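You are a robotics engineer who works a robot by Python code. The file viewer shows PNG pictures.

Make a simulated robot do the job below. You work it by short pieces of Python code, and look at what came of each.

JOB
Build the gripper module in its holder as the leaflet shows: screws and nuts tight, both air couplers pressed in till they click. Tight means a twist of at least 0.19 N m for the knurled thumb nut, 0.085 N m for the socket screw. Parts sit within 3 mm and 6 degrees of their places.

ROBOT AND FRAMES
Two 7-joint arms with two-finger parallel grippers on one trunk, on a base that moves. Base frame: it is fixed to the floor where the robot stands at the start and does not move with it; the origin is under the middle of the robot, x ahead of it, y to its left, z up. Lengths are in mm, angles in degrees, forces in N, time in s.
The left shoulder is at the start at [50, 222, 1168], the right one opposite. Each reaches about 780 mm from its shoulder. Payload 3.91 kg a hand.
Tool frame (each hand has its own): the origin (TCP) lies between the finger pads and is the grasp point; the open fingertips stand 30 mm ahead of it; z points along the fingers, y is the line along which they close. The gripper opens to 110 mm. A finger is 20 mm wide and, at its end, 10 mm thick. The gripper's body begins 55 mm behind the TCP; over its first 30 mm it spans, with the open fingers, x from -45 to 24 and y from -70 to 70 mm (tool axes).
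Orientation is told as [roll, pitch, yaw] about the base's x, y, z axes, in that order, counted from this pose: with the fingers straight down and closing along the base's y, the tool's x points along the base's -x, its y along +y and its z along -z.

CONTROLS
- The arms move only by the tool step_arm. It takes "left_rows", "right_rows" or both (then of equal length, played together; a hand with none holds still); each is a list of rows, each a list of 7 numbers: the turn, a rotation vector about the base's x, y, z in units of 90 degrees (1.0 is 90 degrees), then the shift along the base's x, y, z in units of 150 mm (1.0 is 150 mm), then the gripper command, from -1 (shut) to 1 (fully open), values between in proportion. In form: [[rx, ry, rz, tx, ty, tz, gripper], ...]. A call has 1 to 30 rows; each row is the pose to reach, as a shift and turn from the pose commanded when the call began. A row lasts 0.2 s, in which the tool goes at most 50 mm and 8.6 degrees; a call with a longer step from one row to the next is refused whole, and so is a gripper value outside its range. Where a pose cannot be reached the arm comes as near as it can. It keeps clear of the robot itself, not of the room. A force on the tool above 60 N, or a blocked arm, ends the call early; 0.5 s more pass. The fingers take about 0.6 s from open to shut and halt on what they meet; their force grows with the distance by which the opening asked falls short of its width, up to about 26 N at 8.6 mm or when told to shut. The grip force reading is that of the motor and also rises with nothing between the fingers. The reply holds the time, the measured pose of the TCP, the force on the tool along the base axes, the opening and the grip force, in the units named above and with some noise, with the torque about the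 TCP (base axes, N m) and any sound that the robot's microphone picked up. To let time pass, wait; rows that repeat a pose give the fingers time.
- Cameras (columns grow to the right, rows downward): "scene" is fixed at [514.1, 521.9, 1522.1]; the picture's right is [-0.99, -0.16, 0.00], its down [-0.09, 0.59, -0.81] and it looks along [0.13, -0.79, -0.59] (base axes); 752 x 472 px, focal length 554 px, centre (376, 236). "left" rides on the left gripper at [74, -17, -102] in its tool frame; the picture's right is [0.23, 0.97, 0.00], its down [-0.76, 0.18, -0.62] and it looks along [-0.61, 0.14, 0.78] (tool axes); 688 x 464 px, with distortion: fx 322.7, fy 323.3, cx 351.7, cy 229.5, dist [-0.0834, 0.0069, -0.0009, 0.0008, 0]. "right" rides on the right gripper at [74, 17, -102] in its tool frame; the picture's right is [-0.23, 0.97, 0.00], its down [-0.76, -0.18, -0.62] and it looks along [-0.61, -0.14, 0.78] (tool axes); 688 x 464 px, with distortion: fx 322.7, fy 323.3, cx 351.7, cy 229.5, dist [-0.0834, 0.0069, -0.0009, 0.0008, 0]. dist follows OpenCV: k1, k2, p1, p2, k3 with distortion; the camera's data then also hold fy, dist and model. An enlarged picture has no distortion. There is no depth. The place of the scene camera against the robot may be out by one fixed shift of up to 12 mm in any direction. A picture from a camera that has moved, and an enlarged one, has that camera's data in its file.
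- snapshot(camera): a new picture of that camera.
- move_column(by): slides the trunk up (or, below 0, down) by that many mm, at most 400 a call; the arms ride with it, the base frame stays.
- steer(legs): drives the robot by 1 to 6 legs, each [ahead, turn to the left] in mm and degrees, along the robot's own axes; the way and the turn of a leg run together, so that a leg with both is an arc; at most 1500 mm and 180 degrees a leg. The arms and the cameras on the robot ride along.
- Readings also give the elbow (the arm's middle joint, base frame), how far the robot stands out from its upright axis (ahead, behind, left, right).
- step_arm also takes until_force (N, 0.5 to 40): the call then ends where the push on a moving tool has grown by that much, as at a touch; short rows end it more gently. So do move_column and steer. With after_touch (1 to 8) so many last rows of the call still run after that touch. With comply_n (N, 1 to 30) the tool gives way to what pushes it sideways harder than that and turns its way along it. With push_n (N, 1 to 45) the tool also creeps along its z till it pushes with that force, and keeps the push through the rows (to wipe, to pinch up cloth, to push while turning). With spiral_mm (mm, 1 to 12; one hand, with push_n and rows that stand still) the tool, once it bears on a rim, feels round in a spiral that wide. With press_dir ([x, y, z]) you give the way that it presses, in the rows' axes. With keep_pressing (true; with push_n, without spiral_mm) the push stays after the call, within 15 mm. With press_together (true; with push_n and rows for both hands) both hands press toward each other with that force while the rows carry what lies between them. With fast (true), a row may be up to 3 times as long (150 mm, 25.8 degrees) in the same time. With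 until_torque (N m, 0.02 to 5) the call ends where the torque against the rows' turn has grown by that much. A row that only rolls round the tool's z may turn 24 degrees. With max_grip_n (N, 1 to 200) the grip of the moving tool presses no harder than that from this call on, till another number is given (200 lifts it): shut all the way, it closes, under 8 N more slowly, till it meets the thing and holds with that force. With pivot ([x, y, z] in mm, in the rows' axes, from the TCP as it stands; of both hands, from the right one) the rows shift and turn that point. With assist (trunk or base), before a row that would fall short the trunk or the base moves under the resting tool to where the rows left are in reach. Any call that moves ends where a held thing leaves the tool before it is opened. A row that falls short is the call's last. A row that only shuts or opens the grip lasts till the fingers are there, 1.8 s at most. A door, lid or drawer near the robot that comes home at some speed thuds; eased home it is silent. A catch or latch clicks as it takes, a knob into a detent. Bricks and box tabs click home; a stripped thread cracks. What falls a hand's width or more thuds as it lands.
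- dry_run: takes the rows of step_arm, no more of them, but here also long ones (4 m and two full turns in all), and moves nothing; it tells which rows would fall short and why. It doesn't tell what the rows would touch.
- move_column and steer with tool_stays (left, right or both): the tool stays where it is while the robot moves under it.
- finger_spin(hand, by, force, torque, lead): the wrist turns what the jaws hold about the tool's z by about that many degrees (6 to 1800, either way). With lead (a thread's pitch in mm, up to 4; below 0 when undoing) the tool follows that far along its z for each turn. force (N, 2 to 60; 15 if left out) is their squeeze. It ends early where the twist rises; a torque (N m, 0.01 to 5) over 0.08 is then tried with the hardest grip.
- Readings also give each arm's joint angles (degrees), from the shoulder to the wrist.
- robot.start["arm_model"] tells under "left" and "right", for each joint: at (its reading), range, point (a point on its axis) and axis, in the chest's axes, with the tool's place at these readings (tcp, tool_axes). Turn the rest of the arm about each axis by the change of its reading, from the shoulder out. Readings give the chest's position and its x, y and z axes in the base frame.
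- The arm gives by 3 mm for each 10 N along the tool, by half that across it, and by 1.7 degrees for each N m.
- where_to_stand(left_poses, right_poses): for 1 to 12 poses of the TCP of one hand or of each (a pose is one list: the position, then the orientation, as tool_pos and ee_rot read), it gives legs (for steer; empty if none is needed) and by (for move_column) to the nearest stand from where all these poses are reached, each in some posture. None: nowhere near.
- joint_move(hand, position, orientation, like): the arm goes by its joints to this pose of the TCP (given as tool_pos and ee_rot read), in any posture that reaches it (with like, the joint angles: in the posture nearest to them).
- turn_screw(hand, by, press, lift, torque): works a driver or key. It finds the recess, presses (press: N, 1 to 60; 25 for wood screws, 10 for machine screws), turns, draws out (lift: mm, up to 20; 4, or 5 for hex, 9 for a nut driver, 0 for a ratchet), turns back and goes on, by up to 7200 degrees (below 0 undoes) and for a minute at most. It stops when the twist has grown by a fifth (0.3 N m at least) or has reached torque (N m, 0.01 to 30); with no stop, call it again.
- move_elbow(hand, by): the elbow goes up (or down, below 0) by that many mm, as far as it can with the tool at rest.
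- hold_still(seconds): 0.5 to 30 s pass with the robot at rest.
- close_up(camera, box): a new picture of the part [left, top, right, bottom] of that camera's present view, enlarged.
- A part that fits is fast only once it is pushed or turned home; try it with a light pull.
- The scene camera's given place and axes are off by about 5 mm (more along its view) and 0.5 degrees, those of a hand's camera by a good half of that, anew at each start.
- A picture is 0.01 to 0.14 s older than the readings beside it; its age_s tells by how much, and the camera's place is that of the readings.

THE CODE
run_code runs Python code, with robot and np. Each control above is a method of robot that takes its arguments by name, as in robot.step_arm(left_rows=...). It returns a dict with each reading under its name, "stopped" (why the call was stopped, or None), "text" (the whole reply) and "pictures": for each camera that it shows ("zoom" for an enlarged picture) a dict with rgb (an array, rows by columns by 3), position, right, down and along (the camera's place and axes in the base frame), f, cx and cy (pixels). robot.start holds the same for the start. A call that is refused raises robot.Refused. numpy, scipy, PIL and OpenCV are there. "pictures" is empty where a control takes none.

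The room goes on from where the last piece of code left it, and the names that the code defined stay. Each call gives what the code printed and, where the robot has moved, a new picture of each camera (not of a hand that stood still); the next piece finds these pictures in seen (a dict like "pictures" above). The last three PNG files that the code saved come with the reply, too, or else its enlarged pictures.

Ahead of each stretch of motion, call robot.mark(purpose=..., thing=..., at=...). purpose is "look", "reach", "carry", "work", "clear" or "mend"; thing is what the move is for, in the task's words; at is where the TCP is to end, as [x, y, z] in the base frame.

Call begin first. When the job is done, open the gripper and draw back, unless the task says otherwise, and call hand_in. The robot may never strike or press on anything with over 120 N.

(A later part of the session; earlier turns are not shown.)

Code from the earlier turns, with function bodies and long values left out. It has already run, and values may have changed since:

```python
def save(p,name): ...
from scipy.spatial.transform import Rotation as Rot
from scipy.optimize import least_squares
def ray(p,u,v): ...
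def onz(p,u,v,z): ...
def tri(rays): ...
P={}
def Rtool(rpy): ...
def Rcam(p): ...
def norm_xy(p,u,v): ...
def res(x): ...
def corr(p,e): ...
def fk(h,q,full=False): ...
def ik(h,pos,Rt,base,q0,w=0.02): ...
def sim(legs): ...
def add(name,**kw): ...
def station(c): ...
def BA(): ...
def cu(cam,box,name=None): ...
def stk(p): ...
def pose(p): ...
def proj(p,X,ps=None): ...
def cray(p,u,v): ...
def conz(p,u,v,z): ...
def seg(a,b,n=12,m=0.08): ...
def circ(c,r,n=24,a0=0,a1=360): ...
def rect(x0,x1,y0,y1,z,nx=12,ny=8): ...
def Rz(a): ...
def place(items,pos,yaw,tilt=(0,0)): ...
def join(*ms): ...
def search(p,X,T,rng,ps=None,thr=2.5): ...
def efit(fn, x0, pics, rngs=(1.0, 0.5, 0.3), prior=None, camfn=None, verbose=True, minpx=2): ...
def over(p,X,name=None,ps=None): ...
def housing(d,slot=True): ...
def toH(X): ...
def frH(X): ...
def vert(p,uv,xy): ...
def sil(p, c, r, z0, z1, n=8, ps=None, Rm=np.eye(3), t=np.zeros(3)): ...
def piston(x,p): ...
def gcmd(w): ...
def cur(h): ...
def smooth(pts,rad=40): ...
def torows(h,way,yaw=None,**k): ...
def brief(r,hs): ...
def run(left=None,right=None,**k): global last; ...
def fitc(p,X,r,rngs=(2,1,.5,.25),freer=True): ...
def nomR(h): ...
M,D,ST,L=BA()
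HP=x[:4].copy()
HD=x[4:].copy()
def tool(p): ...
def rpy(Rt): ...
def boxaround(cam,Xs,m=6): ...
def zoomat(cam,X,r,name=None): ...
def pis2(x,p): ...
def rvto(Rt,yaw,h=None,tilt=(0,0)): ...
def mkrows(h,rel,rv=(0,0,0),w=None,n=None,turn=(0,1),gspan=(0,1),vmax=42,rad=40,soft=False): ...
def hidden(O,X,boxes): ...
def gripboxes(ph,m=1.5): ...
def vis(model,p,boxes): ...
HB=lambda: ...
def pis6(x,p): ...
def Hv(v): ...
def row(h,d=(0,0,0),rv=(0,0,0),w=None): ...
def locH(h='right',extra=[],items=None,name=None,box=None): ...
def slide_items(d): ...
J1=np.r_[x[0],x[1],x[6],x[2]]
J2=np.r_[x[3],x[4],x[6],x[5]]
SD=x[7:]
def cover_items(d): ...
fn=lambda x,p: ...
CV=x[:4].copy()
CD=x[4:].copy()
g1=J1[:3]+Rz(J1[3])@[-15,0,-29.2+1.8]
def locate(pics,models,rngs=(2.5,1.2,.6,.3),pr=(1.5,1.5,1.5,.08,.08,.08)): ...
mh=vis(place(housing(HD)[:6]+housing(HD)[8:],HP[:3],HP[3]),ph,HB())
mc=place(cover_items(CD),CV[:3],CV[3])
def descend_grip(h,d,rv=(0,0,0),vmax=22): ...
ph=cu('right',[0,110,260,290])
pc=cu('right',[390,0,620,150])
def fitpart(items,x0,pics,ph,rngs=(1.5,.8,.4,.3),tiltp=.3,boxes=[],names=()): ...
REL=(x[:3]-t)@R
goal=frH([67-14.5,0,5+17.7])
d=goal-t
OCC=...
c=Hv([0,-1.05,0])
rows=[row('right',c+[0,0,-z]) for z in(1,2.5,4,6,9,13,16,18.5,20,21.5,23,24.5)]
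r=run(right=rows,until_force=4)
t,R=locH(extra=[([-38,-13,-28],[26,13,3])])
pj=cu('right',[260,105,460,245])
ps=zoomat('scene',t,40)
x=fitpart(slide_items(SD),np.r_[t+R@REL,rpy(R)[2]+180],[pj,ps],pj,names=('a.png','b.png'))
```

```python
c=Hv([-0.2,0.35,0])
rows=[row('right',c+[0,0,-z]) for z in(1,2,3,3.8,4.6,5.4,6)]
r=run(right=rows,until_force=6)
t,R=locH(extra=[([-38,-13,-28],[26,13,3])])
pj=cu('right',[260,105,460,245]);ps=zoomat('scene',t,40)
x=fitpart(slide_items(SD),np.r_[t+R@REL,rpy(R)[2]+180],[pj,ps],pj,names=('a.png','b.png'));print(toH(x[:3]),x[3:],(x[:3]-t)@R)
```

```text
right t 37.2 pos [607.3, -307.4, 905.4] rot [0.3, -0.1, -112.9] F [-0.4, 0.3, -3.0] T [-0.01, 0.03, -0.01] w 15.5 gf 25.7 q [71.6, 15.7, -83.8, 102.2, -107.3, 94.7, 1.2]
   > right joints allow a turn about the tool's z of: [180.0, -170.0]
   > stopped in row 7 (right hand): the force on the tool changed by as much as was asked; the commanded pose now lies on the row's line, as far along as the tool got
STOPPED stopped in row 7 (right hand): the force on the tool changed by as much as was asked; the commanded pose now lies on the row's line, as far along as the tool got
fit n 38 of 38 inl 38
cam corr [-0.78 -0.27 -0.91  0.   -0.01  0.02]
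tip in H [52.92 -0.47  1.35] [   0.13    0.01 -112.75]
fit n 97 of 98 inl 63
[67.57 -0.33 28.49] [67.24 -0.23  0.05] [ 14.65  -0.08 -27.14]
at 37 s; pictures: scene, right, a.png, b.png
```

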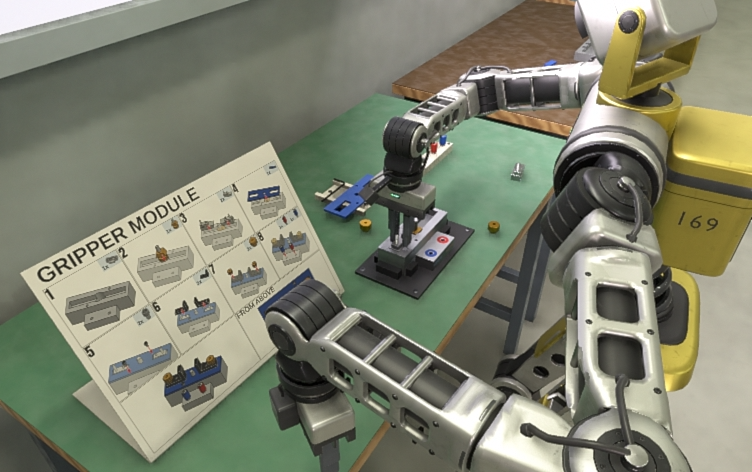

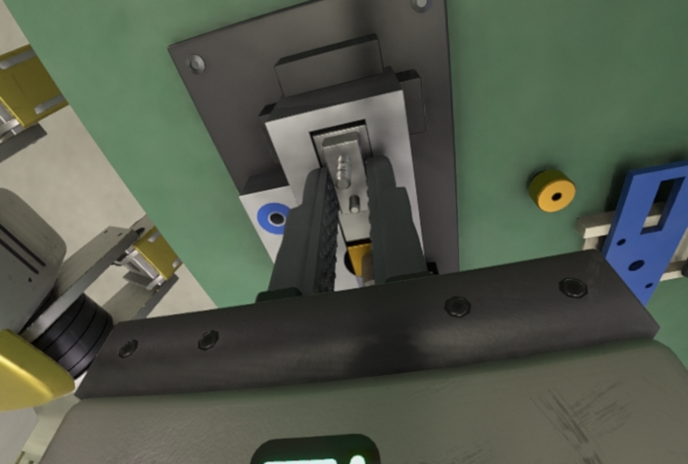

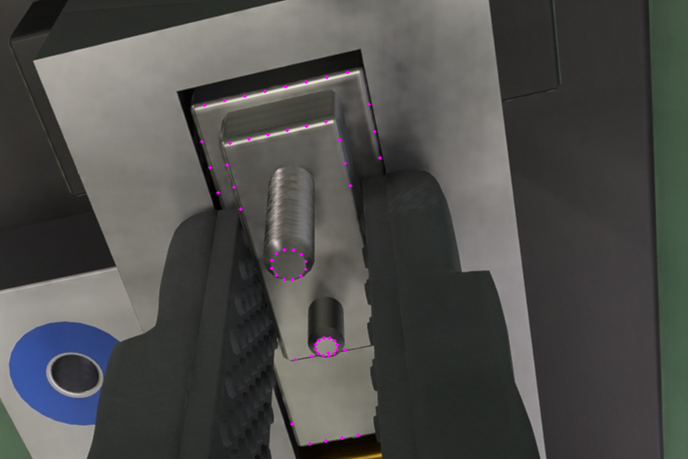

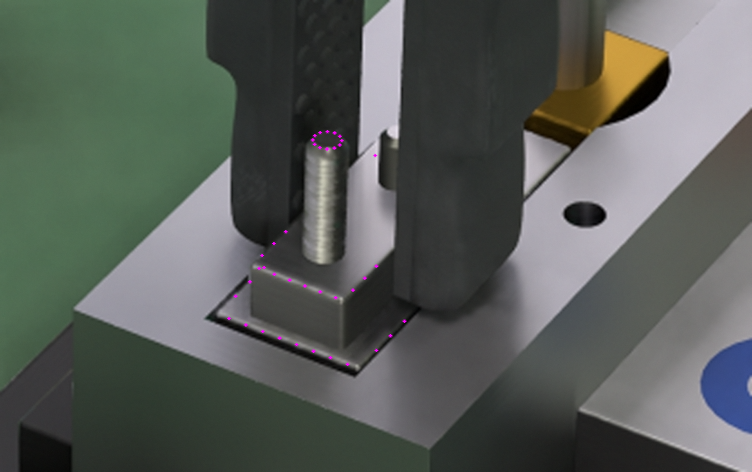

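```python
g2=J2[:3]+Rz(J2[3])@[-15,0,-29.2+1.8]
d=g2+[0,0,36]-t
robot.mark(purpose='clear',thing='slide',at=list(t+[0,0,75]))
r=run(right=[row('right',w=30)])
robot.mark(purpose='reach',thing='second slide',at=list(g2+[0,0,30]))
rows=mkrows('right',[[0,0,55],[d[0],d[1],40],d],rv=(0,0,J2[3]-360-rpy(R)[2]),turn=(.065,.96),rad=22,vmax=36)
print(len(rows),robot.dry_run(right_rows=rows)['text'])
r=run(right=rows)
ps=zoomat('scene',frH([50,0,8]),40,'a.png');pj=zoomat('right',g2+[0,0,8],38,'b.png');ps2=zoomat('scene',g2+[0,0,15],40,'c.png')
```

```text
right t 37.7 pos [607.4, -307.3, 905.6] rot [0.3, -0.1, -112.9] F [0.2, 1.0, -0.6] T [0.02, 0.0, 0.0] w 29.3 gf 0.0 q [71.6, 15.7, -83.8, 102.2, -107.3, 94.7, 1.1]
   > left_mean force: [0.11, -0.02, 0.07]
   > right_mean force: [-0.11, -0.01, -0.57]
   > right joints allow a turn about the tool's z of: [180.0, -170.0]
24 every row is in reach
right t 43.0 pos [367.1, -693.1, 901.8] rot [-0.1, -0.2, 78.6] F [-0.5, 0.2, 0.6] T [0.03, -0.01, 0.02] w 29.3 gf 0.0 q [56.7, 106.1, -79.6, 125.3, -95.4, 66.9, 106.0]
   > right joints allow a turn about the tool's z of: [60.0, -270.0]
at 43 s; pictures: scene, right, a.png, b.png, c.png
```

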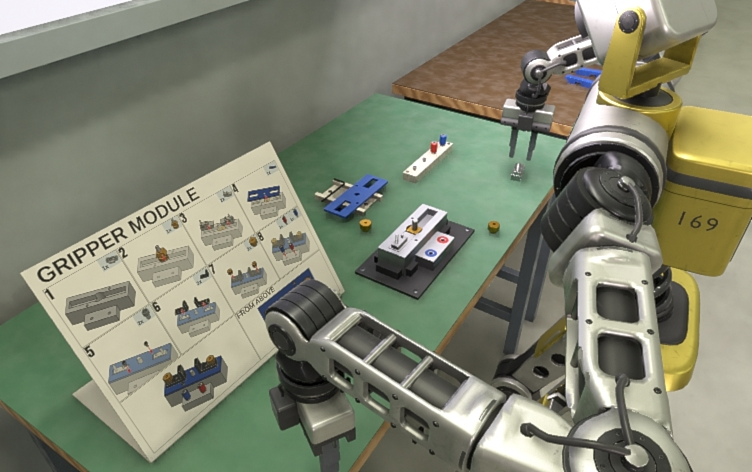

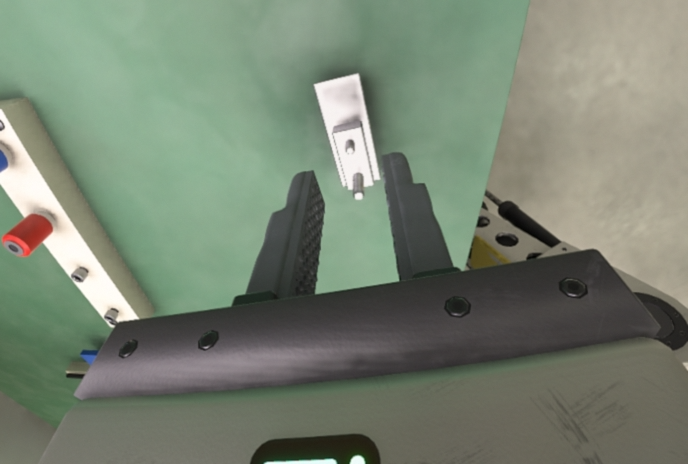

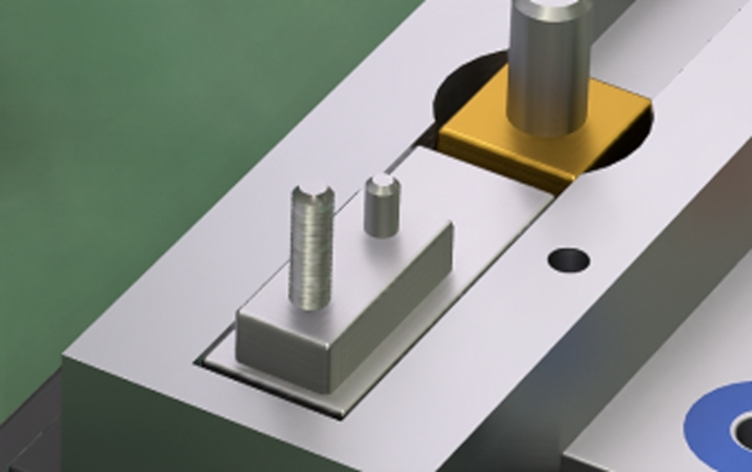

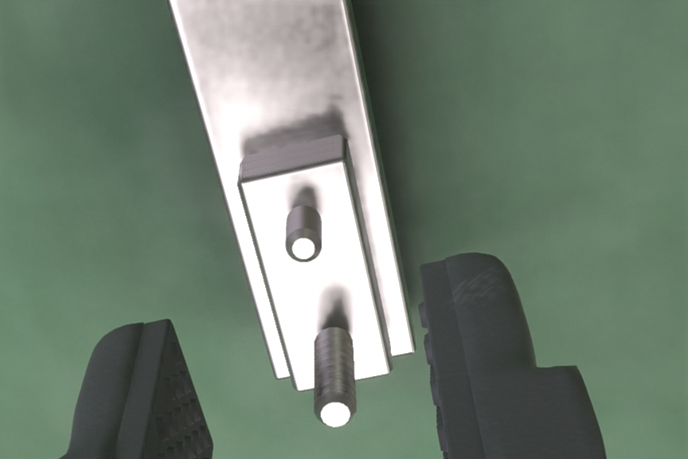

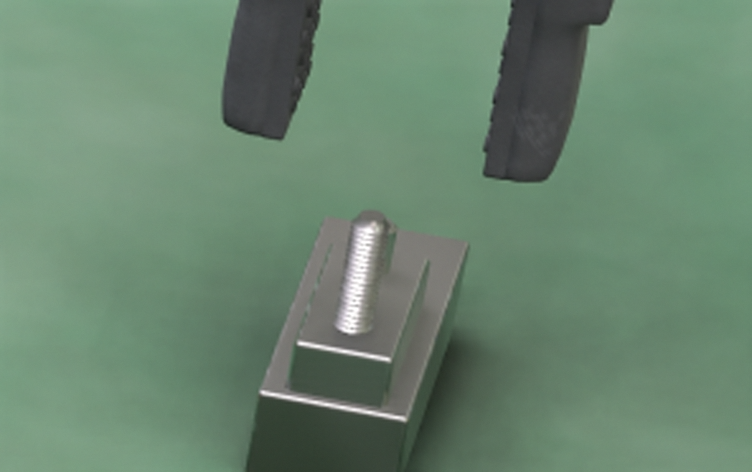

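```python
pj=cu('right',[270,60,440,215]);mj=place(slide_items(SD),J2[:3],J2[3])
locate([pj],[mj]);over(pj,mj[0],'c.png')
t,R=tool(pj);print(t,rpy(R),g2-t)
if np.linalg.norm((g2-t)[:2])<3 and abs((g2-t)[2]+36)<2.5:
    r=descend_grip('right',g2-t)
    pj=cu('right',[265,75,445,250]);ps=zoomat('scene',g2,35)
    locate([pj],[vis(mj,pj,gripboxes(pj))]);t,R=tool(pj);print(t,rpy(R),g2-t)
    x=fitpart(slide_items(SD),J2,[pj,ps],pj,names=('a.png','b.png'));print(x,J2);REL=(x[:3]-t)@R;print(REL)
```

```text
fit n 96 of 100 inl 80
cam corr [-2.23  1.59 -0.19 -0.    0.    0.01]
[ 368.85 -692.51  872.7 ] [-0.18 -0.1  78.76] [ -0.51  -0.94 -35.69]
right t 44.6 pos [367.9, -693.4, 866.1] rot [-0.1, -0.3, 78.7] F [-0.4, 0.4, -0.6] T [0.0, 0.01, -0.02] w 15.4 gf 25.5 q [53.4, 102.8, -83.5, 122.6, -99.8, 61.1, 107.7]
   > left_mean force: [-0.34, 0.36, -0.43]
   > right_mean force: [-0.2, 0.13, 0.02]
   > right joints allow a turn about the tool's z of: [60.0, -280.0]
fit n 57 of 58 inl 40
cam corr [-2.07  0.5   0.13 -0.01 -0.01  0.  ]
[ 368.41 -693.09  836.28] [-0.28 -0.04 78.75] [-0.07 -0.36  0.73]
fit n 113 of 118 inl 66
[ 371.48 -678.74  864.37   78.42   -0.08   -0.17] [ 371.34 -678.75  864.41   78.47]
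[-14.69  -0.35 -28.08]
at 45 s; pictures: scene, right, c.png, a.png, b.png
```

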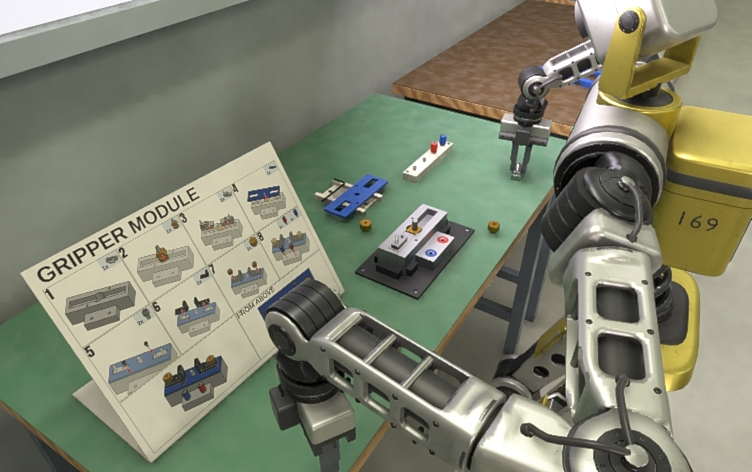

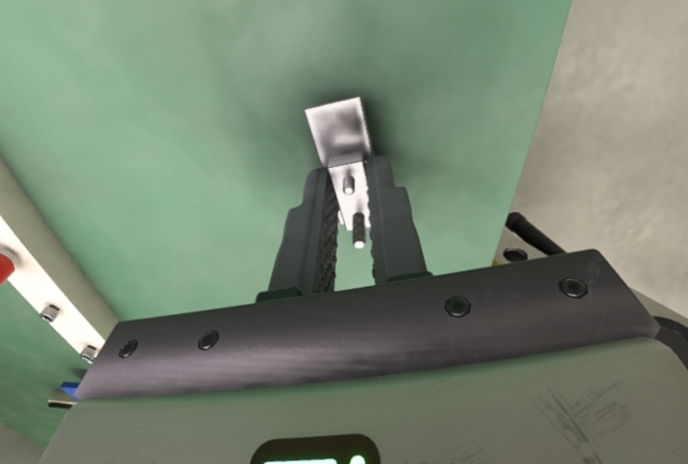

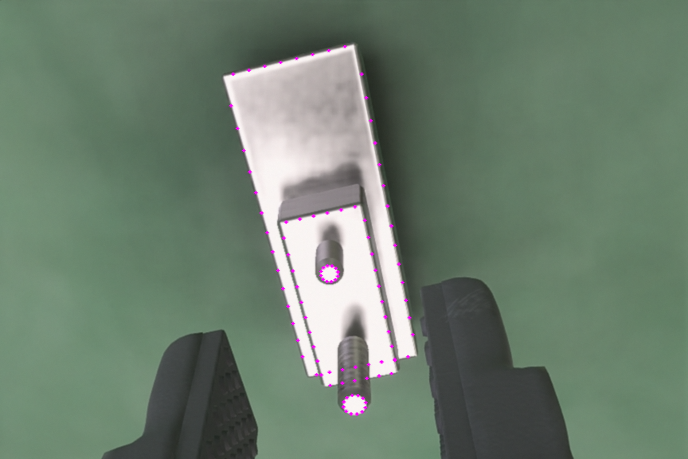

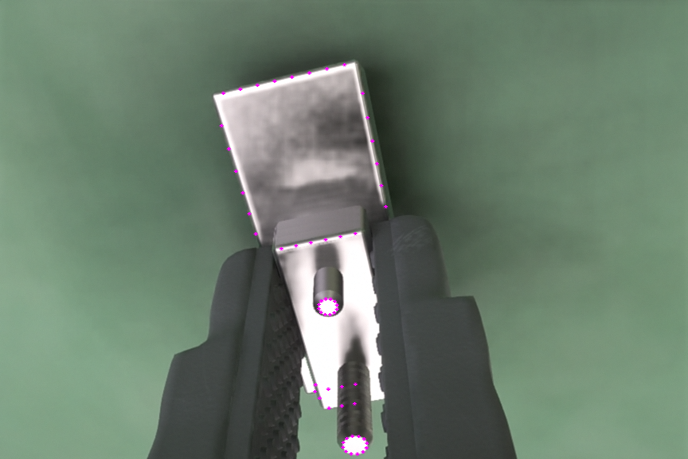

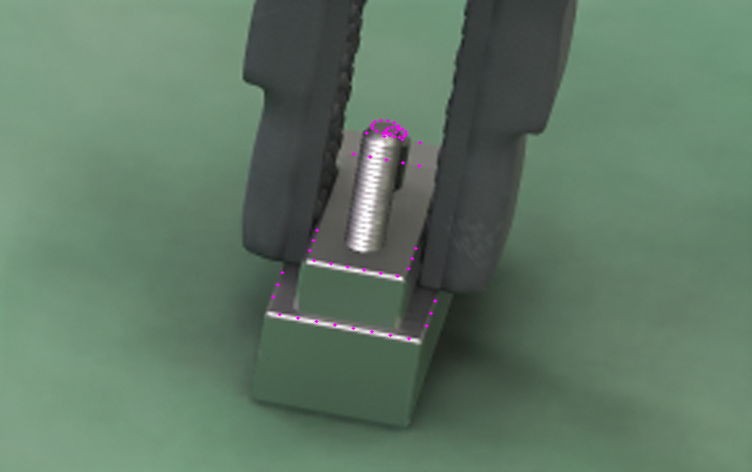

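```python
goal=frH([-67+14.7,0,5+16.6]);d=goal-t
robot.mark(purpose='carry',thing='second slide',at=list(goal+[0,0,30-21]))
rows=mkrows('right',[[0,0,72],[d[0],d[1],84],d],rv=(0,0,HP[3]+180-78.5),turn=(.04,.94),rad=40,vmax=32,soft=True);print(len(rows))
r=run(right=rows)
def slidebox(s): return [(HP[:3],Rz(HP[3]+(0 if s>0 else 180)),[39,-8.5,0],[75.5,8.5,9.5]),(HP[:3],Rz(HP[3]+(0 if s>0 else 180)),[63,-4,0],[71,4,30])]
OCC+=slidebox(1)
if not r['stopped']:
    t,R=locH(extra=[([-26,-13,-28],[38,13,19])],name='c.png',items=housing(HD,False))
    pj=cu('right',[265,75,445,250]);ps=zoomat('scene',t,40)
    x=fitpart(slide_items(SD),np.r_[t+R@REL,rpy(R)[2]],[pj,ps],pj,names=('a.png','b.png'),boxes=OCC);print(toH(x[:3]),x[3:],(x[:3]-t)@R)
```

```text
26
right t 50.2 pos [566.2, -406.6, 926.1] rot [0.2, 0.0, -112.9] F [0.3, -0.5, -2.9] T [0.01, 0.02, -0.01] w 15.4 gf 25.7 q [70.6, 36.5, -78.8, 118.0, -104.2, 96.8, -4.4]
   > right joints allow a turn about the tool's z of: [180.0, -170.0]
fit n 81 of 139 inl 73
cam corr [-1.32  0.87 -1.72  0.   -0.02 -0.01]
tip in H [-54.3   -0.98  22.45] [   0.01   -0.05 -112.87]
fit n 101 of 106 inl 55
[-68.86  -0.66  50.77] [-113.02    0.04   -0.27] [-14.59  -0.28 -28.31]
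at 50 s; pictures: scene, right, c.png, a.png, b.png
```

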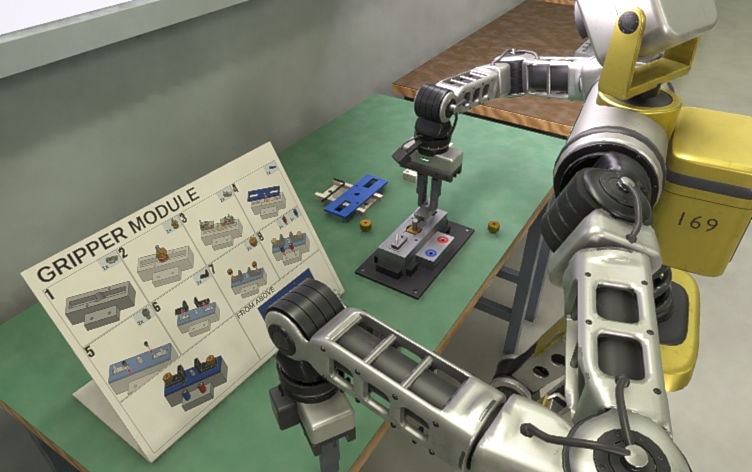

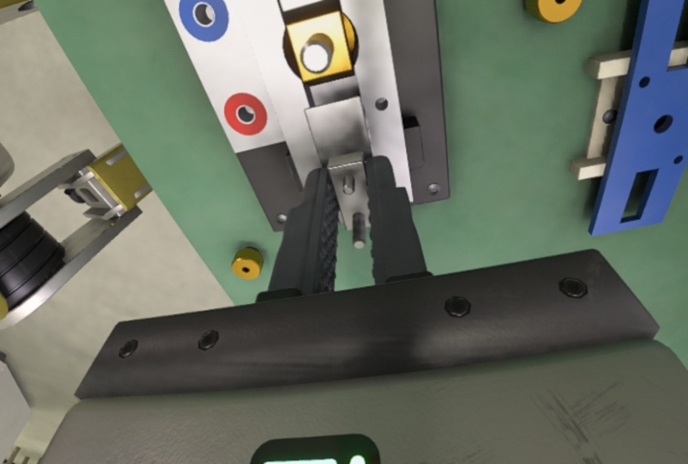

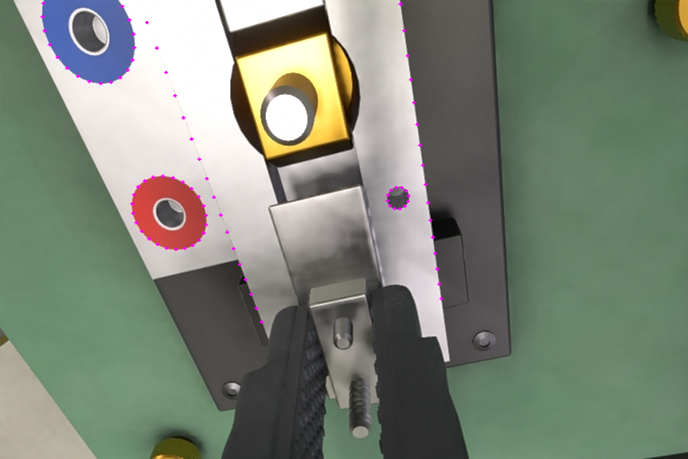

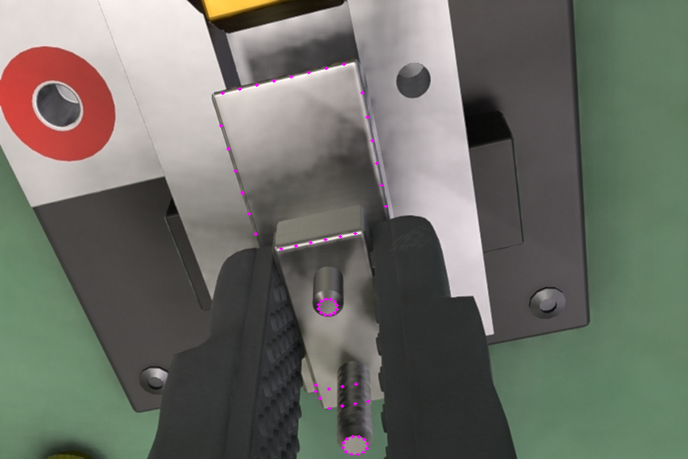

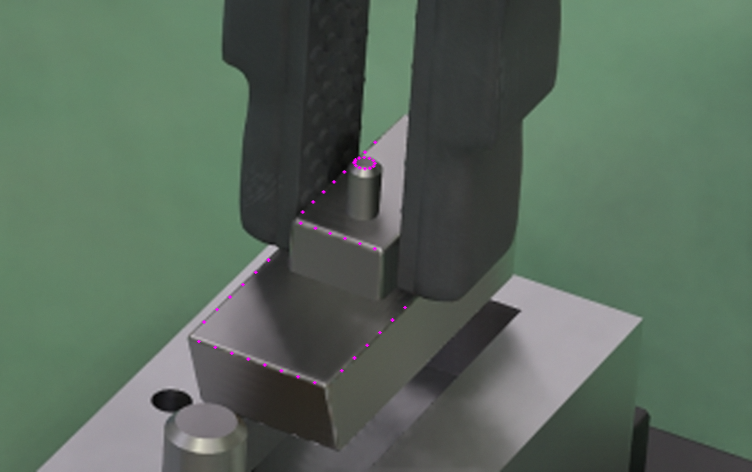

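```python
c=Hv([1.85,0.85,0])
rows=[row('right',c+[0,0,-z],rv=(0,0,.25)) for z in(1.5,3.5,5.5,8,11,15,18,20,21.5,22.7,23.7,24.7,25.7)]
r=run(right=rows,until_force=6)
t,R=locH(extra=[([-26,-13,-28],[38,13,3])],items=housing(HD,False))
pj=cu('right',[265,75,445,250]);ps=zoomat('scene',t,40)
x=fitpart(slide_items(SD),np.r_[t+R@REL,rpy(R)[2]],[pj,ps],pj,names=('a.png','b.png'),boxes=OCC);print(toH(x[:3]),x[3:],(x[:3]-t)@R)
```

```text
right t 53.3 pos [564.1, -405.0, 904.2] rot [0.2, -0.1, -112.6] F [0.2, -1.0, -2.6] T [0.0, 0.0, -0.01] w 15.4 gf 25.5 q [68.4, 36.2, -80.7, 117.1, -107.3, 94.6, -5.2]
   > right joints allow a turn about the tool's z of: [180.0, -170.0]
   > stopped in row 13 (right hand): the force on the tool changed by as much as was asked; the commanded pose now lies on the row's line, as far along as the tool got
STOPPED stopped in row 13 (right hand): the force on the tool changed by as much as was asked; the commanded pose now lies on the row's line, as far along as the tool got
fit n 81 of 134 inl 69
cam corr [-1.23  0.6  -0.39  0.01 -0.02  0.05]
tip in H [-52.66   0.22   0.73] [   0.13   -0.12 -112.46]
fit n 92 of 97 inl 49
[-67.01   0.45  29.29] [-112.35   -0.18    0.09] [-14.42  -0.23 -28.53]
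at 53 s; pictures: scene, right, a.png, b.png
```

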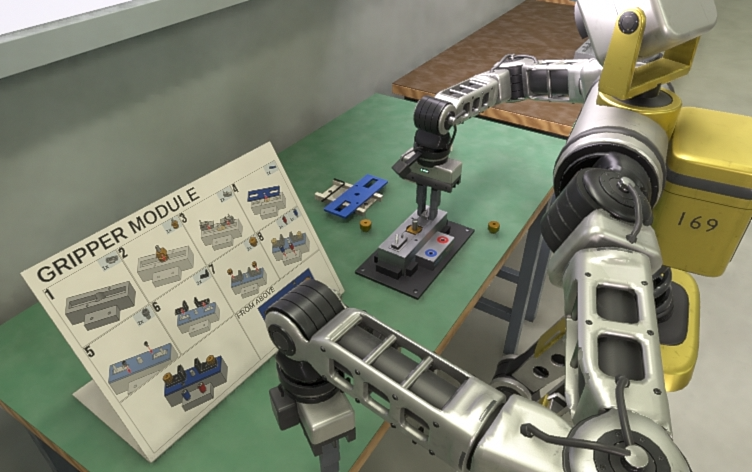

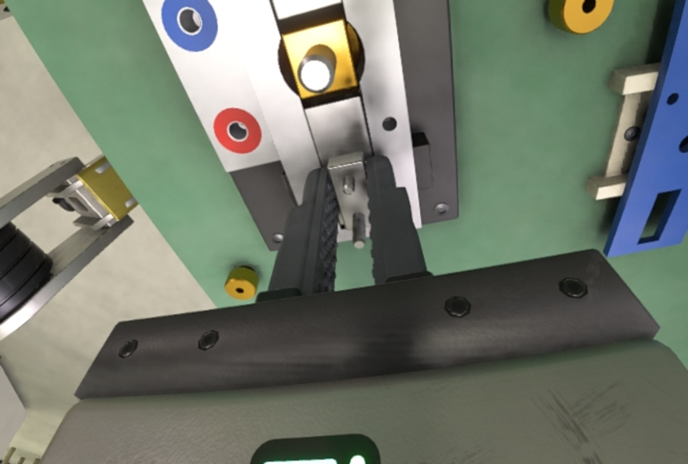

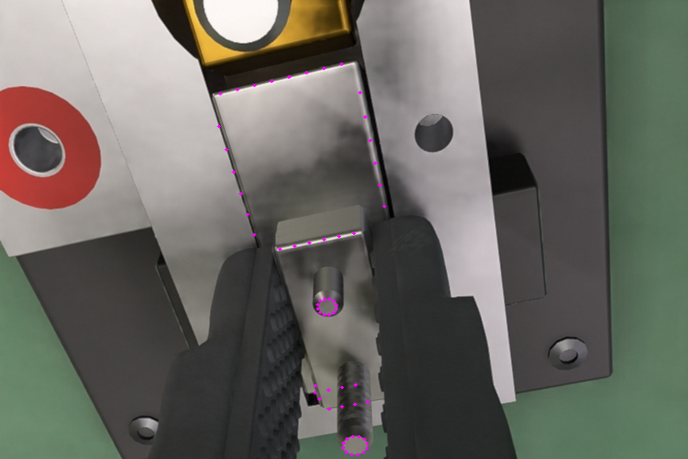

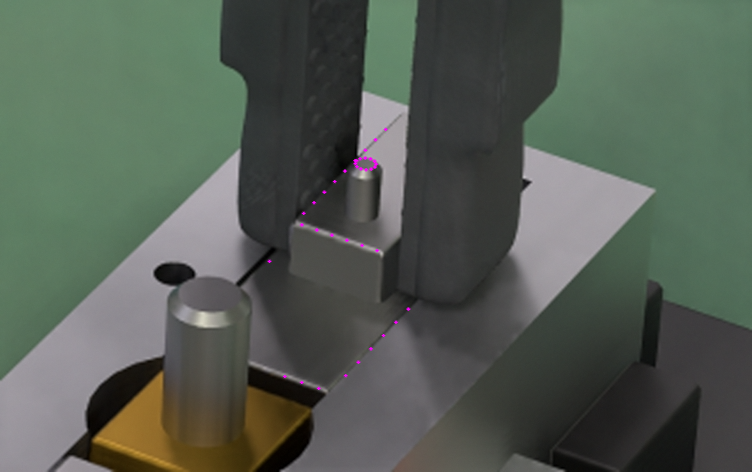

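```python
print('key',(conz(P['lC2'],325,366,838)-CV[:3])@Rz(CV[3]))
print('thick',CV[2]-vert(P['sA'],(327,365),L['cov4'])[2])
g3=CV[:3]+[0,0,-5.4]
d=g3+[0,0,26]-t
robot.mark(purpose='clear',thing='second slide',at=list(t+[0,0,75]))
r=run(right=[row('right',w=30)])
robot.mark(purpose='reach',thing='cover plate',at=list(g3+[0,0,30]))
rows=mkrows('right',[[0,0,52],[d[0],d[1],35],d],rv=(0,0,CV[3]-180-rpy(R)[2]),w=72,gspan=(.1,.7),rad=22,vmax=36)
r=run(right=rows)
OCC+=slidebox(-1)
ps=zoomat('scene',frH([0,0,8]),75,'a.png');pj=cu('right',[230,0,470,260])
mc=vis(place(cover_items(CD)[:12]+cover_items(CD)[13:],CV[:3],CV[3]),pj,gripboxes(pj));locate([pj],[mc]);over(pj,mc[0],'b.png')
t,R=tool(pj);print(t,rpy(R),g3-t)
print(fitc(pj,CV[:3],7.2,rngs=(1.5,1,.5,.3)))
```

```text
key [ 14.09 -54.04  -1.99]
thick 6.068811610333341
right t 54.1 pos [566.3, -403.5, 903.4] rot [0.2, -0.1, -112.6] F [0.8, 0.7, -1.1] T [0.02, -0.02, 0.0] w 30.7 gf 0.1 q [68.4, 36.0, -80.7, 117.1, -107.3, 94.7, -5.1]
   > left_mean force: [0.0, -0.12, 0.14]
   > right_mean force: [0.11, -0.48, -0.65]
   > right joints allow a turn about the tool's z of: [180.0, -170.0]
right t 56.5 pos [732.6, -515.5, 888.6] rot [0.1, 0.0, -113.0] F [-1.0, -0.6, 0.1] T [0.01, -0.02, 0.01] w 71.7 gf 0.0 q [73.9, 25.0, -78.5, 65.7, -105.1, 88.1, -44.1]
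   > right joints allow a turn about the tool's z of: [220.0, -130.0]
fit n 123 of 145 inl 122
cam corr [-0.95 -0.18 -0.22  0.02  0.01 -0.04]
[ 733.53 -515.79  859.92] [  -0.06    0.08 -112.94] [  0.25   0.5  -25.33]
((np.float64(347.71539238543454), np.float64(291.0521199386276)), array([ 733.79, -515.26,    6.34]))
at 56 s; pictures: scene, right, a.png, b.png
```

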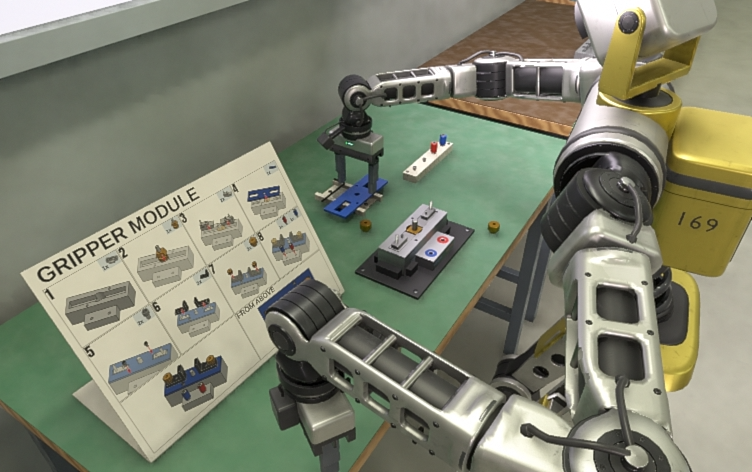

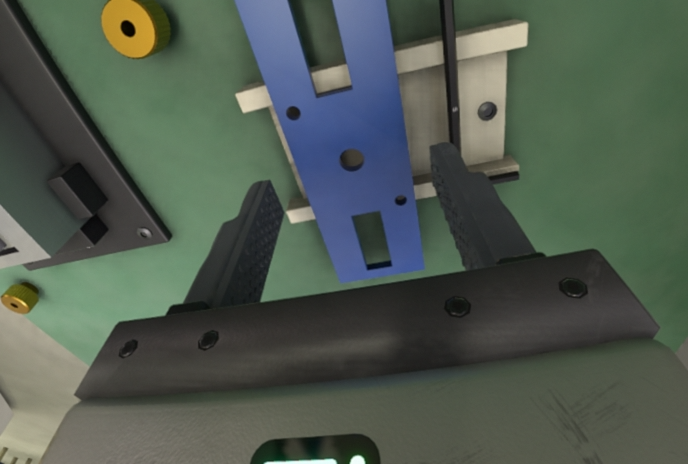

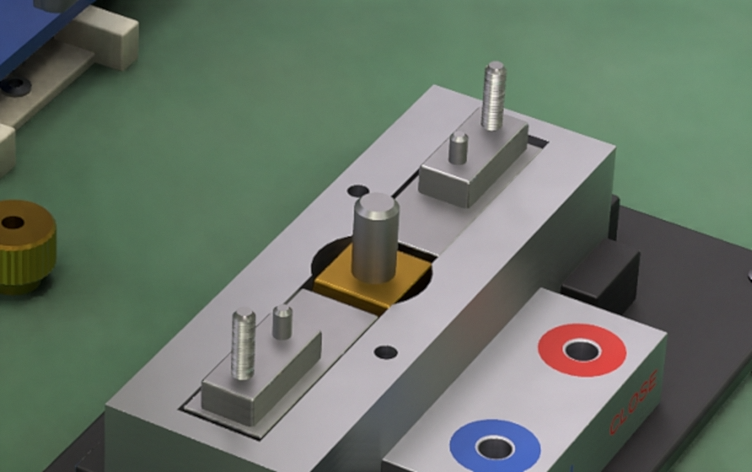

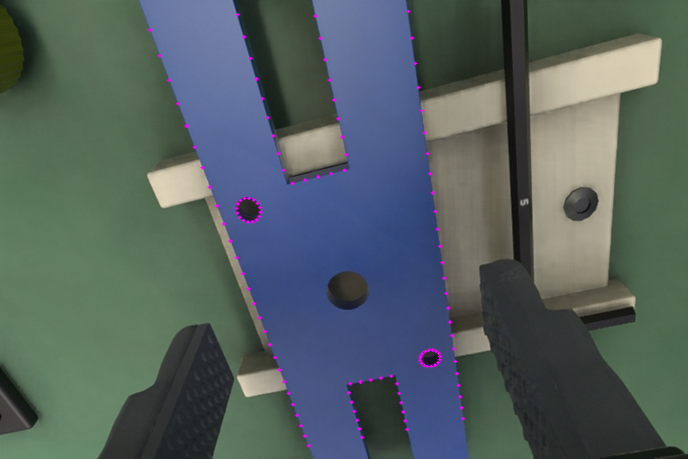

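```python
CD[5]=6.36
r=descend_grip('right',g3-t,rv=(0,0,.18),vmax=15)
pj=cu('right',[200,0,500,290]);ps=zoomat('scene',g3,80)
ph=cu('right',[0,0,200,330],'c.png')
locate([pj],[vis(place(cover_items(CD),CV[:3],CV[3]),pj,gripboxes(pj))]);t,R=tool(pj);print(t,rpy(R),g3-t)
x=fitpart(cover_items(CD),CV,[pj,ps],pj,names=('a.png','b.png'));print(x,CV);REL=(x[:3]-t)@R;print(REL)
```

```text
right t 58.3 pos [732.1, -513.8, 864.4] rot [0.0, -0.1, -112.5] F [0.4, 0.7, -0.3] T [0.04, 0.0, -0.01] w 57.5 gf 25.7 q [71.8, 24.0, -79.4, 63.6, -106.1, 85.4, -45.2]
   > left_mean force: [0.06, -0.14, -0.05]
   > right_mean force: [0.39, 0.13, 0.0]
   > right joints allow a turn about the tool's z of: [220.0, -120.0]
fit n 115 of 135 inl 114
cam corr [ 0.6   0.11  0.03  0.01 -0.   -0.09]
[ 734.41 -514.17  834.51] [  -0.29    0.02 -112.49] [-0.64 -1.13  0.08]
fit n 269 of 289 inl 202
[ 733.21 -516.21  839.14   67.33   -0.     -0.07] [ 733.78 -515.3   839.99   67.24]
[-2.34 -0.36 -4.63]
at 58 s; pictures: scene, right, c.png, a.png, b.png
```

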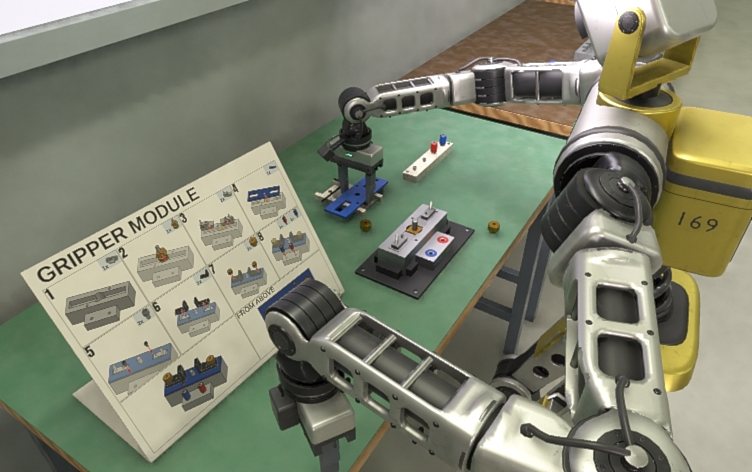

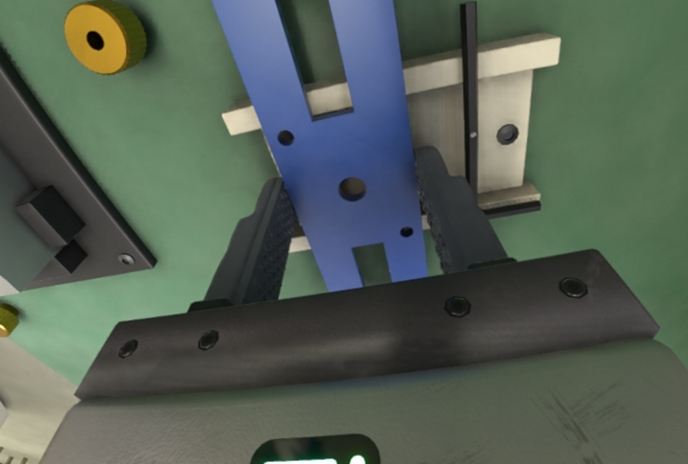

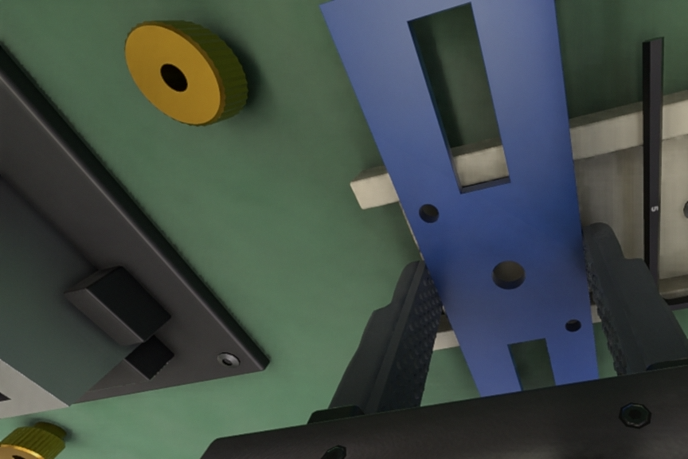

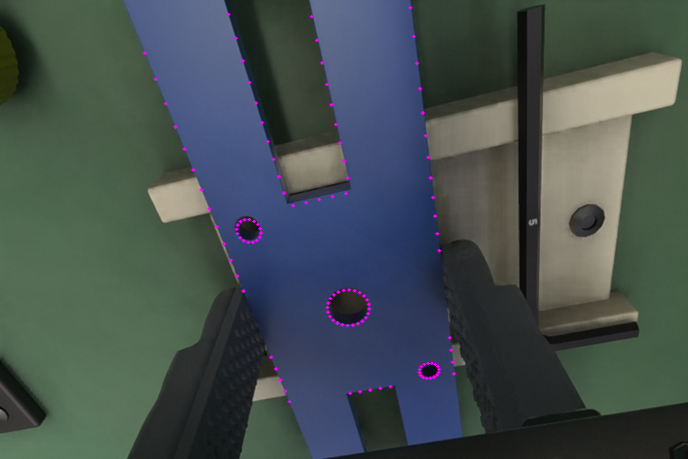

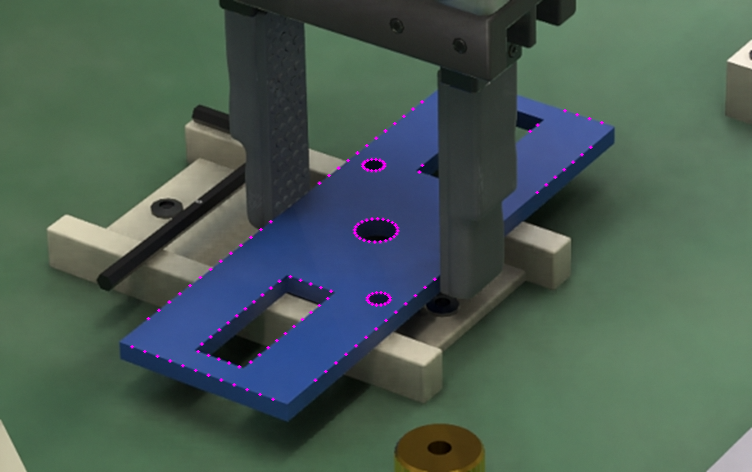

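```python
REL=(CV[:3]-t)@R;print(REL)
goal=frH([1.3,0,28.5]);d=goal-t
robot.mark(purpose='carry',thing='cover plate',at=list(goal+[0,0,2]))
rows=mkrows('right',[[0,0,88],[d[0],d[1],92],d],rv=(0.2,0,-0.1),turn=(.15,.9),rad=32,vmax=30,soft=True);print(len(rows))
r=run(right=rows)
def extra_items():
    # holder plate, port block and slide tips, in the housing frame
    return [circ(toH(L[k]),2.3,8) for k in ()]
if not r['stopped']:
    pj=cu('right',[200,0,500,290],'a.png');ps=zoomat('scene',frH([0,0,15]),80,'b.png')
```

```text
[-1.28 -0.19 -5.47]
14
right t 61.5 pos [585.2, -355.0, 931.8] rot [0.0, -0.1, -112.5] F [-0.1, -0.1, -1.8] T [-0.01, 0.01, -0.02] w 57.5 gf 26.2 q [72.5, 25.5, -79.8, 111.4, -103.8, 98.0, -0.4]
   > right joints allow a turn about the tool's z of: [180.0, -170.0]
at 61 s; pictures: scene, right, a.png, b.png
```

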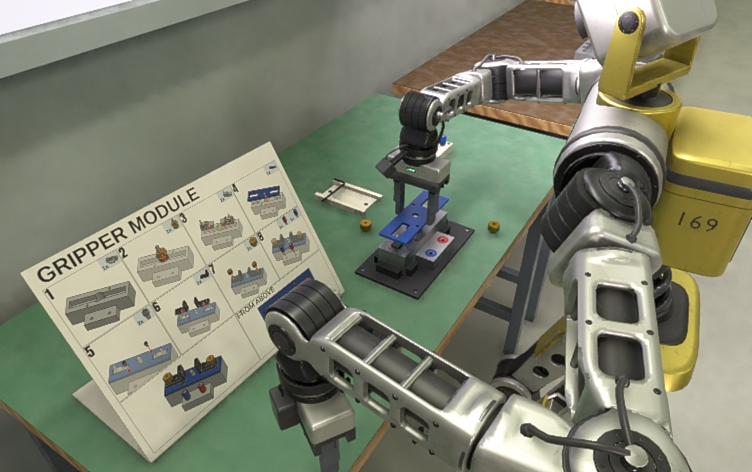

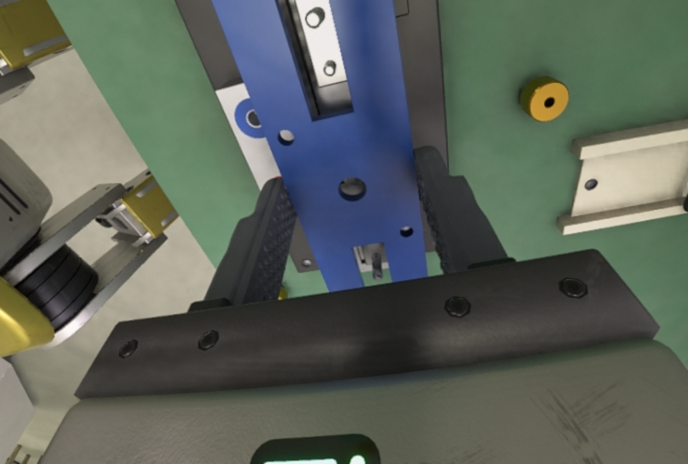

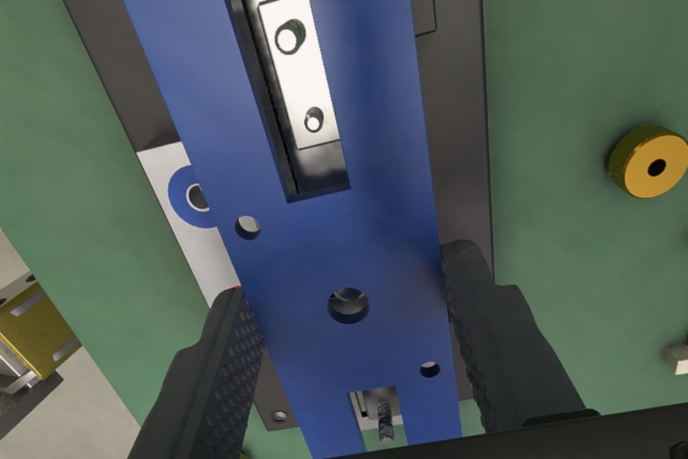

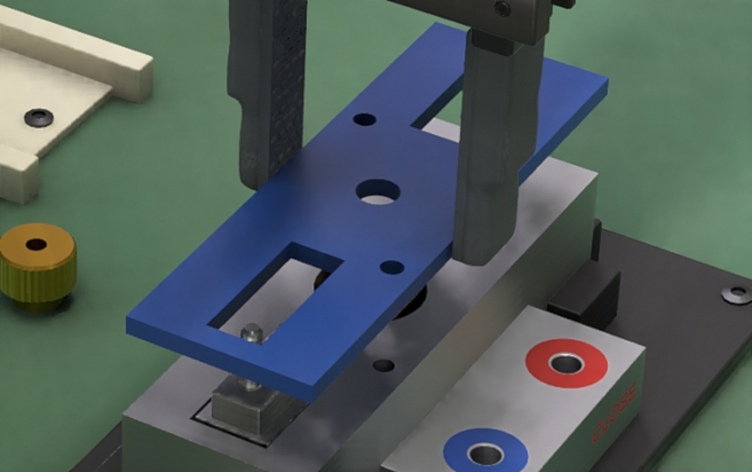

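```python
fn=lambda x,p:place([seg((x[0],33,HD[10]),(x[0],66,HD[10]),10),seg((-x[0],33,HD[10]),(-x[0],66,HD[10]),10),seg((-40,x[1],HD[10]),(40,x[1],HD[10]),20)],HP[:3],HP[3])
print(toH(conz(P['sH2'],626,406,HP[2]+HD[10])))
q=toH(conz(P['sH2'],626,406,HP[2]+HD[10]))
PB=efit(fn,[-q[0],q[1]],[P[k] for k in('sH1','sH2','lH2','rH2')],rngs=(1,.5,.3));print(PB);mPB=fn(PB,0)
fn=lambda x,p:join(circ(x[:3],x[3],16))
NL=efit(fn,np.r_[L['nutL'],3],[P['sNL'],P['lC2'],P['rH2']],rngs=(1,.5,.3));print(NL)
NR=efit(fn,np.r_[L['nutR'],3],[P['sNR'],P['lH'],P['rH']],rngs=(1,.5,.3));print(NR)
def jointfit(hp,static,items,x0,sp,boxes=[],partbox=None,names=(),rngs=(2.5,1.5,.8,.4,.3),tiltp=.3):
    k=stk(hp[0]);ST.pop(k,None);O,Rc=pose(hp[0]);t0,R0_=tool(hp[0])
    x0=np.r_[x0(t0,R0_),0,0][:6];Rp=Rz(x0[3]);m0=place(items,x0[:3],x0[3]);B=gripboxes(hp[0],1.5)+boxes
    Bs=B+HB()+[(x0[:3],Rp,lo,hi) for lo,hi in (partbox or [])]
    data=[]
    for p in hp+sp:
        Op=pose(p)[0];kp=~hidden(Op,m0[0],B);ks=~hidden(Op,static[0],Bs) if p['cam']!='s' else np.zeros(len(static[0]),bool)
        data.append((p,kp,ks))
    def geo(x,p,kp,ks):
        X,T=place(items,x0[:3]+x[:3]+x[6:9],x0[3]+x[9],x[10:12])
        ps_=(O+x[:3],Rot.from_rotvec(np.radians(x[3:6])).as_matrix()@Rc) if p['cam']!='s' else pose(p)
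        return np.vstack([X[kp],static[0][ks]]),np.vstack([T[kp],static[1][ks]]),ps_
    x=np.zeros(12);pr_=np.array([1.5,1.5,1.5,.07,.07,.07,1,1,1,2,tiltp,tiltp])
    for it,rg in enumerate(rngs):
        ob=[]
        for d in data:
            X,T,ps_=geo(x,*d);sc=d[0]['f']/np.median((X-ps_[0])@ps_[1][:,2]);ob.append(search(d[0],X,T,max(2,rg*sc),ps_)+(sc,))
        def res(x):
            out=[]
            for d,(m,n,ok,sc) in zip(data,ob):
                X,T,ps_=geo(x,*d);out.append(((proj(d[0],X,ps_)-m)*n).sum(1)[ok]/max(.5,sc*max(.08,rg*.25)))
            return np.concatenate(out+[np.repeat(x/pr_,16)/3])
        s=least_squares(res,x,loss='soft_l1' if it<len(rngs)-2 else 'cauchy');x=s.x
    n=sum(o[2].sum() for o in ob);print('joint n',n,'inl',(np.abs(s.fun[:n])<1.5).sum(),'cam',x[:6])
    ST[k]=geo(x,*data[0])[2]
    for d,nm in zip(data,names):
        if nm: over(d[0],geo(x,*d)[0],nm)
    xp=np.r_[x0[:3]+x[:3]+x[6:9],x0[3]+x[9],x[10:12]];t,R=tool(hp[0])
    print('part in H',toH(xp[:3]),'yaw,tilt',xp[3:],'| tip in H',toH(t),rpy(R),'| rel',(xp[:3]-t)@R);return xp,t,R
STAT=join(place(housing(HD,False),HP[:3],HP[3]),mPB,circ(NL[:3],NL[3],16),circ(NR[:3],NR[3],16))
pn=cu('right',[500,65,600,135]);pb=cu('right',[200,70,330,190])
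x,t,R=jointfit([pj,pn,pb],STAT,cover_items(CD),lambda t,R:np.r_[t+R@REL,rpy(R)[2]+180-.2],[ps],partbox=[([-90,-31,-7],[90,31,1])],names=('a.png',None,'c.png','b.png'))
```

```text
[-44.05  68.01 -21.78]
fit n 116 of 160 inl 68
[44.78 67.86]
fit n 48 of 48 inl 42
[ 694.53 -409.23  839.97    3.14]
fit n 47 of 48 inl 38
[ 426.96 -449.8   839.83    3.05]
joint n 397 inl 352 cam [ 0.49 -0.47  0.64  0.    0.    0.04]
part in H [-0.03  0.69 34.14] yaw,tilt [67.41 -0.01 -0.01] | tip in H [ 1.31  0.52 28.9 ] [  -0.25   -0.06 -112.34] | rel [-1.34 -0.21 -5.23]
at 61 s; pictures: a.png, c.png, b.png
```

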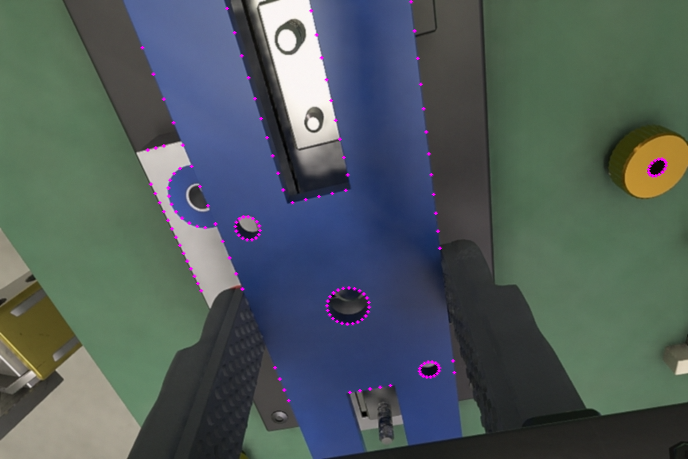

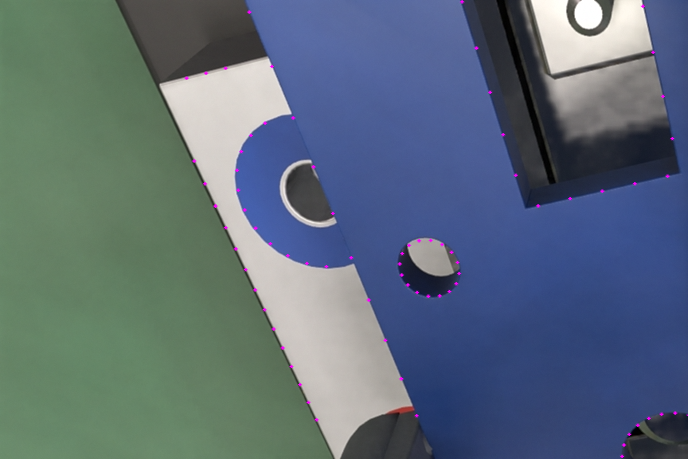

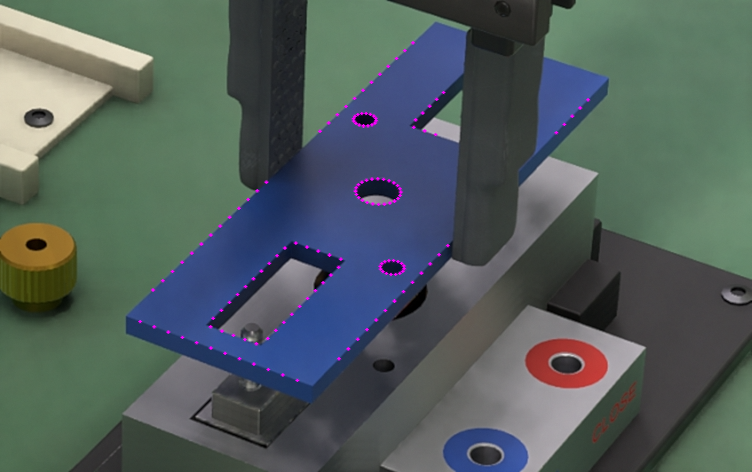

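```python
c=Hv([0,-0.7,0])
rows=[row('right',c+[0,0,-z],rv=(0,0,-.15)) for z in(1.5,3.5,5.5,7.5,11,15,18,20,22,24,25.5,26)]
r=run(right=rows,until_force=6)
def covmeas():
    pj=cu('right',[200,0,500,290]);ps=zoomat('scene',frH([0,0,5]),80);pn=zoomat('right',NL[:3],18);pb=cu('right',[180,80,330,220])
    return jointfit([pj,pn,pb],STAT,cover_items(CD),lambda t,R:np.r_[t+R@REL,rpy(R)[2]+180-.2],[ps],boxes=OCC,partbox=[([-90,-31,-7],[90,31,1])],names=('a.png',None,'c.png','b.png'))
x,t,R=covmeas()
```

```text
right t 64.2 pos [585.7, -355.3, 906.0] rot [-0.2, -0.1, -113.0] F [-0.2, -0.9, -1.0] T [-0.03, -0.02, 0.01] w 57.5 gf 26.2 q [70.0, 25.5, -82.0, 110.3, -107.1, 95.5, -0.8]
   > right joints allow a turn about the tool's z of: [180.0, -170.0]
joint n 316 inl 262 cam [-1.15 -1.14  0.79 -0.01 -0.02  0.03]
part in H [0.1  0.27 8.25] yaw,tilt [66.88 -0.07 -0.03] | tip in H [1.45 0.1  3.02] [  -0.3     0.05 -112.92] | rel [-1.35 -0.19 -5.23]
at 64 s; pictures: scene, right, a.png, c.png, b.png
```

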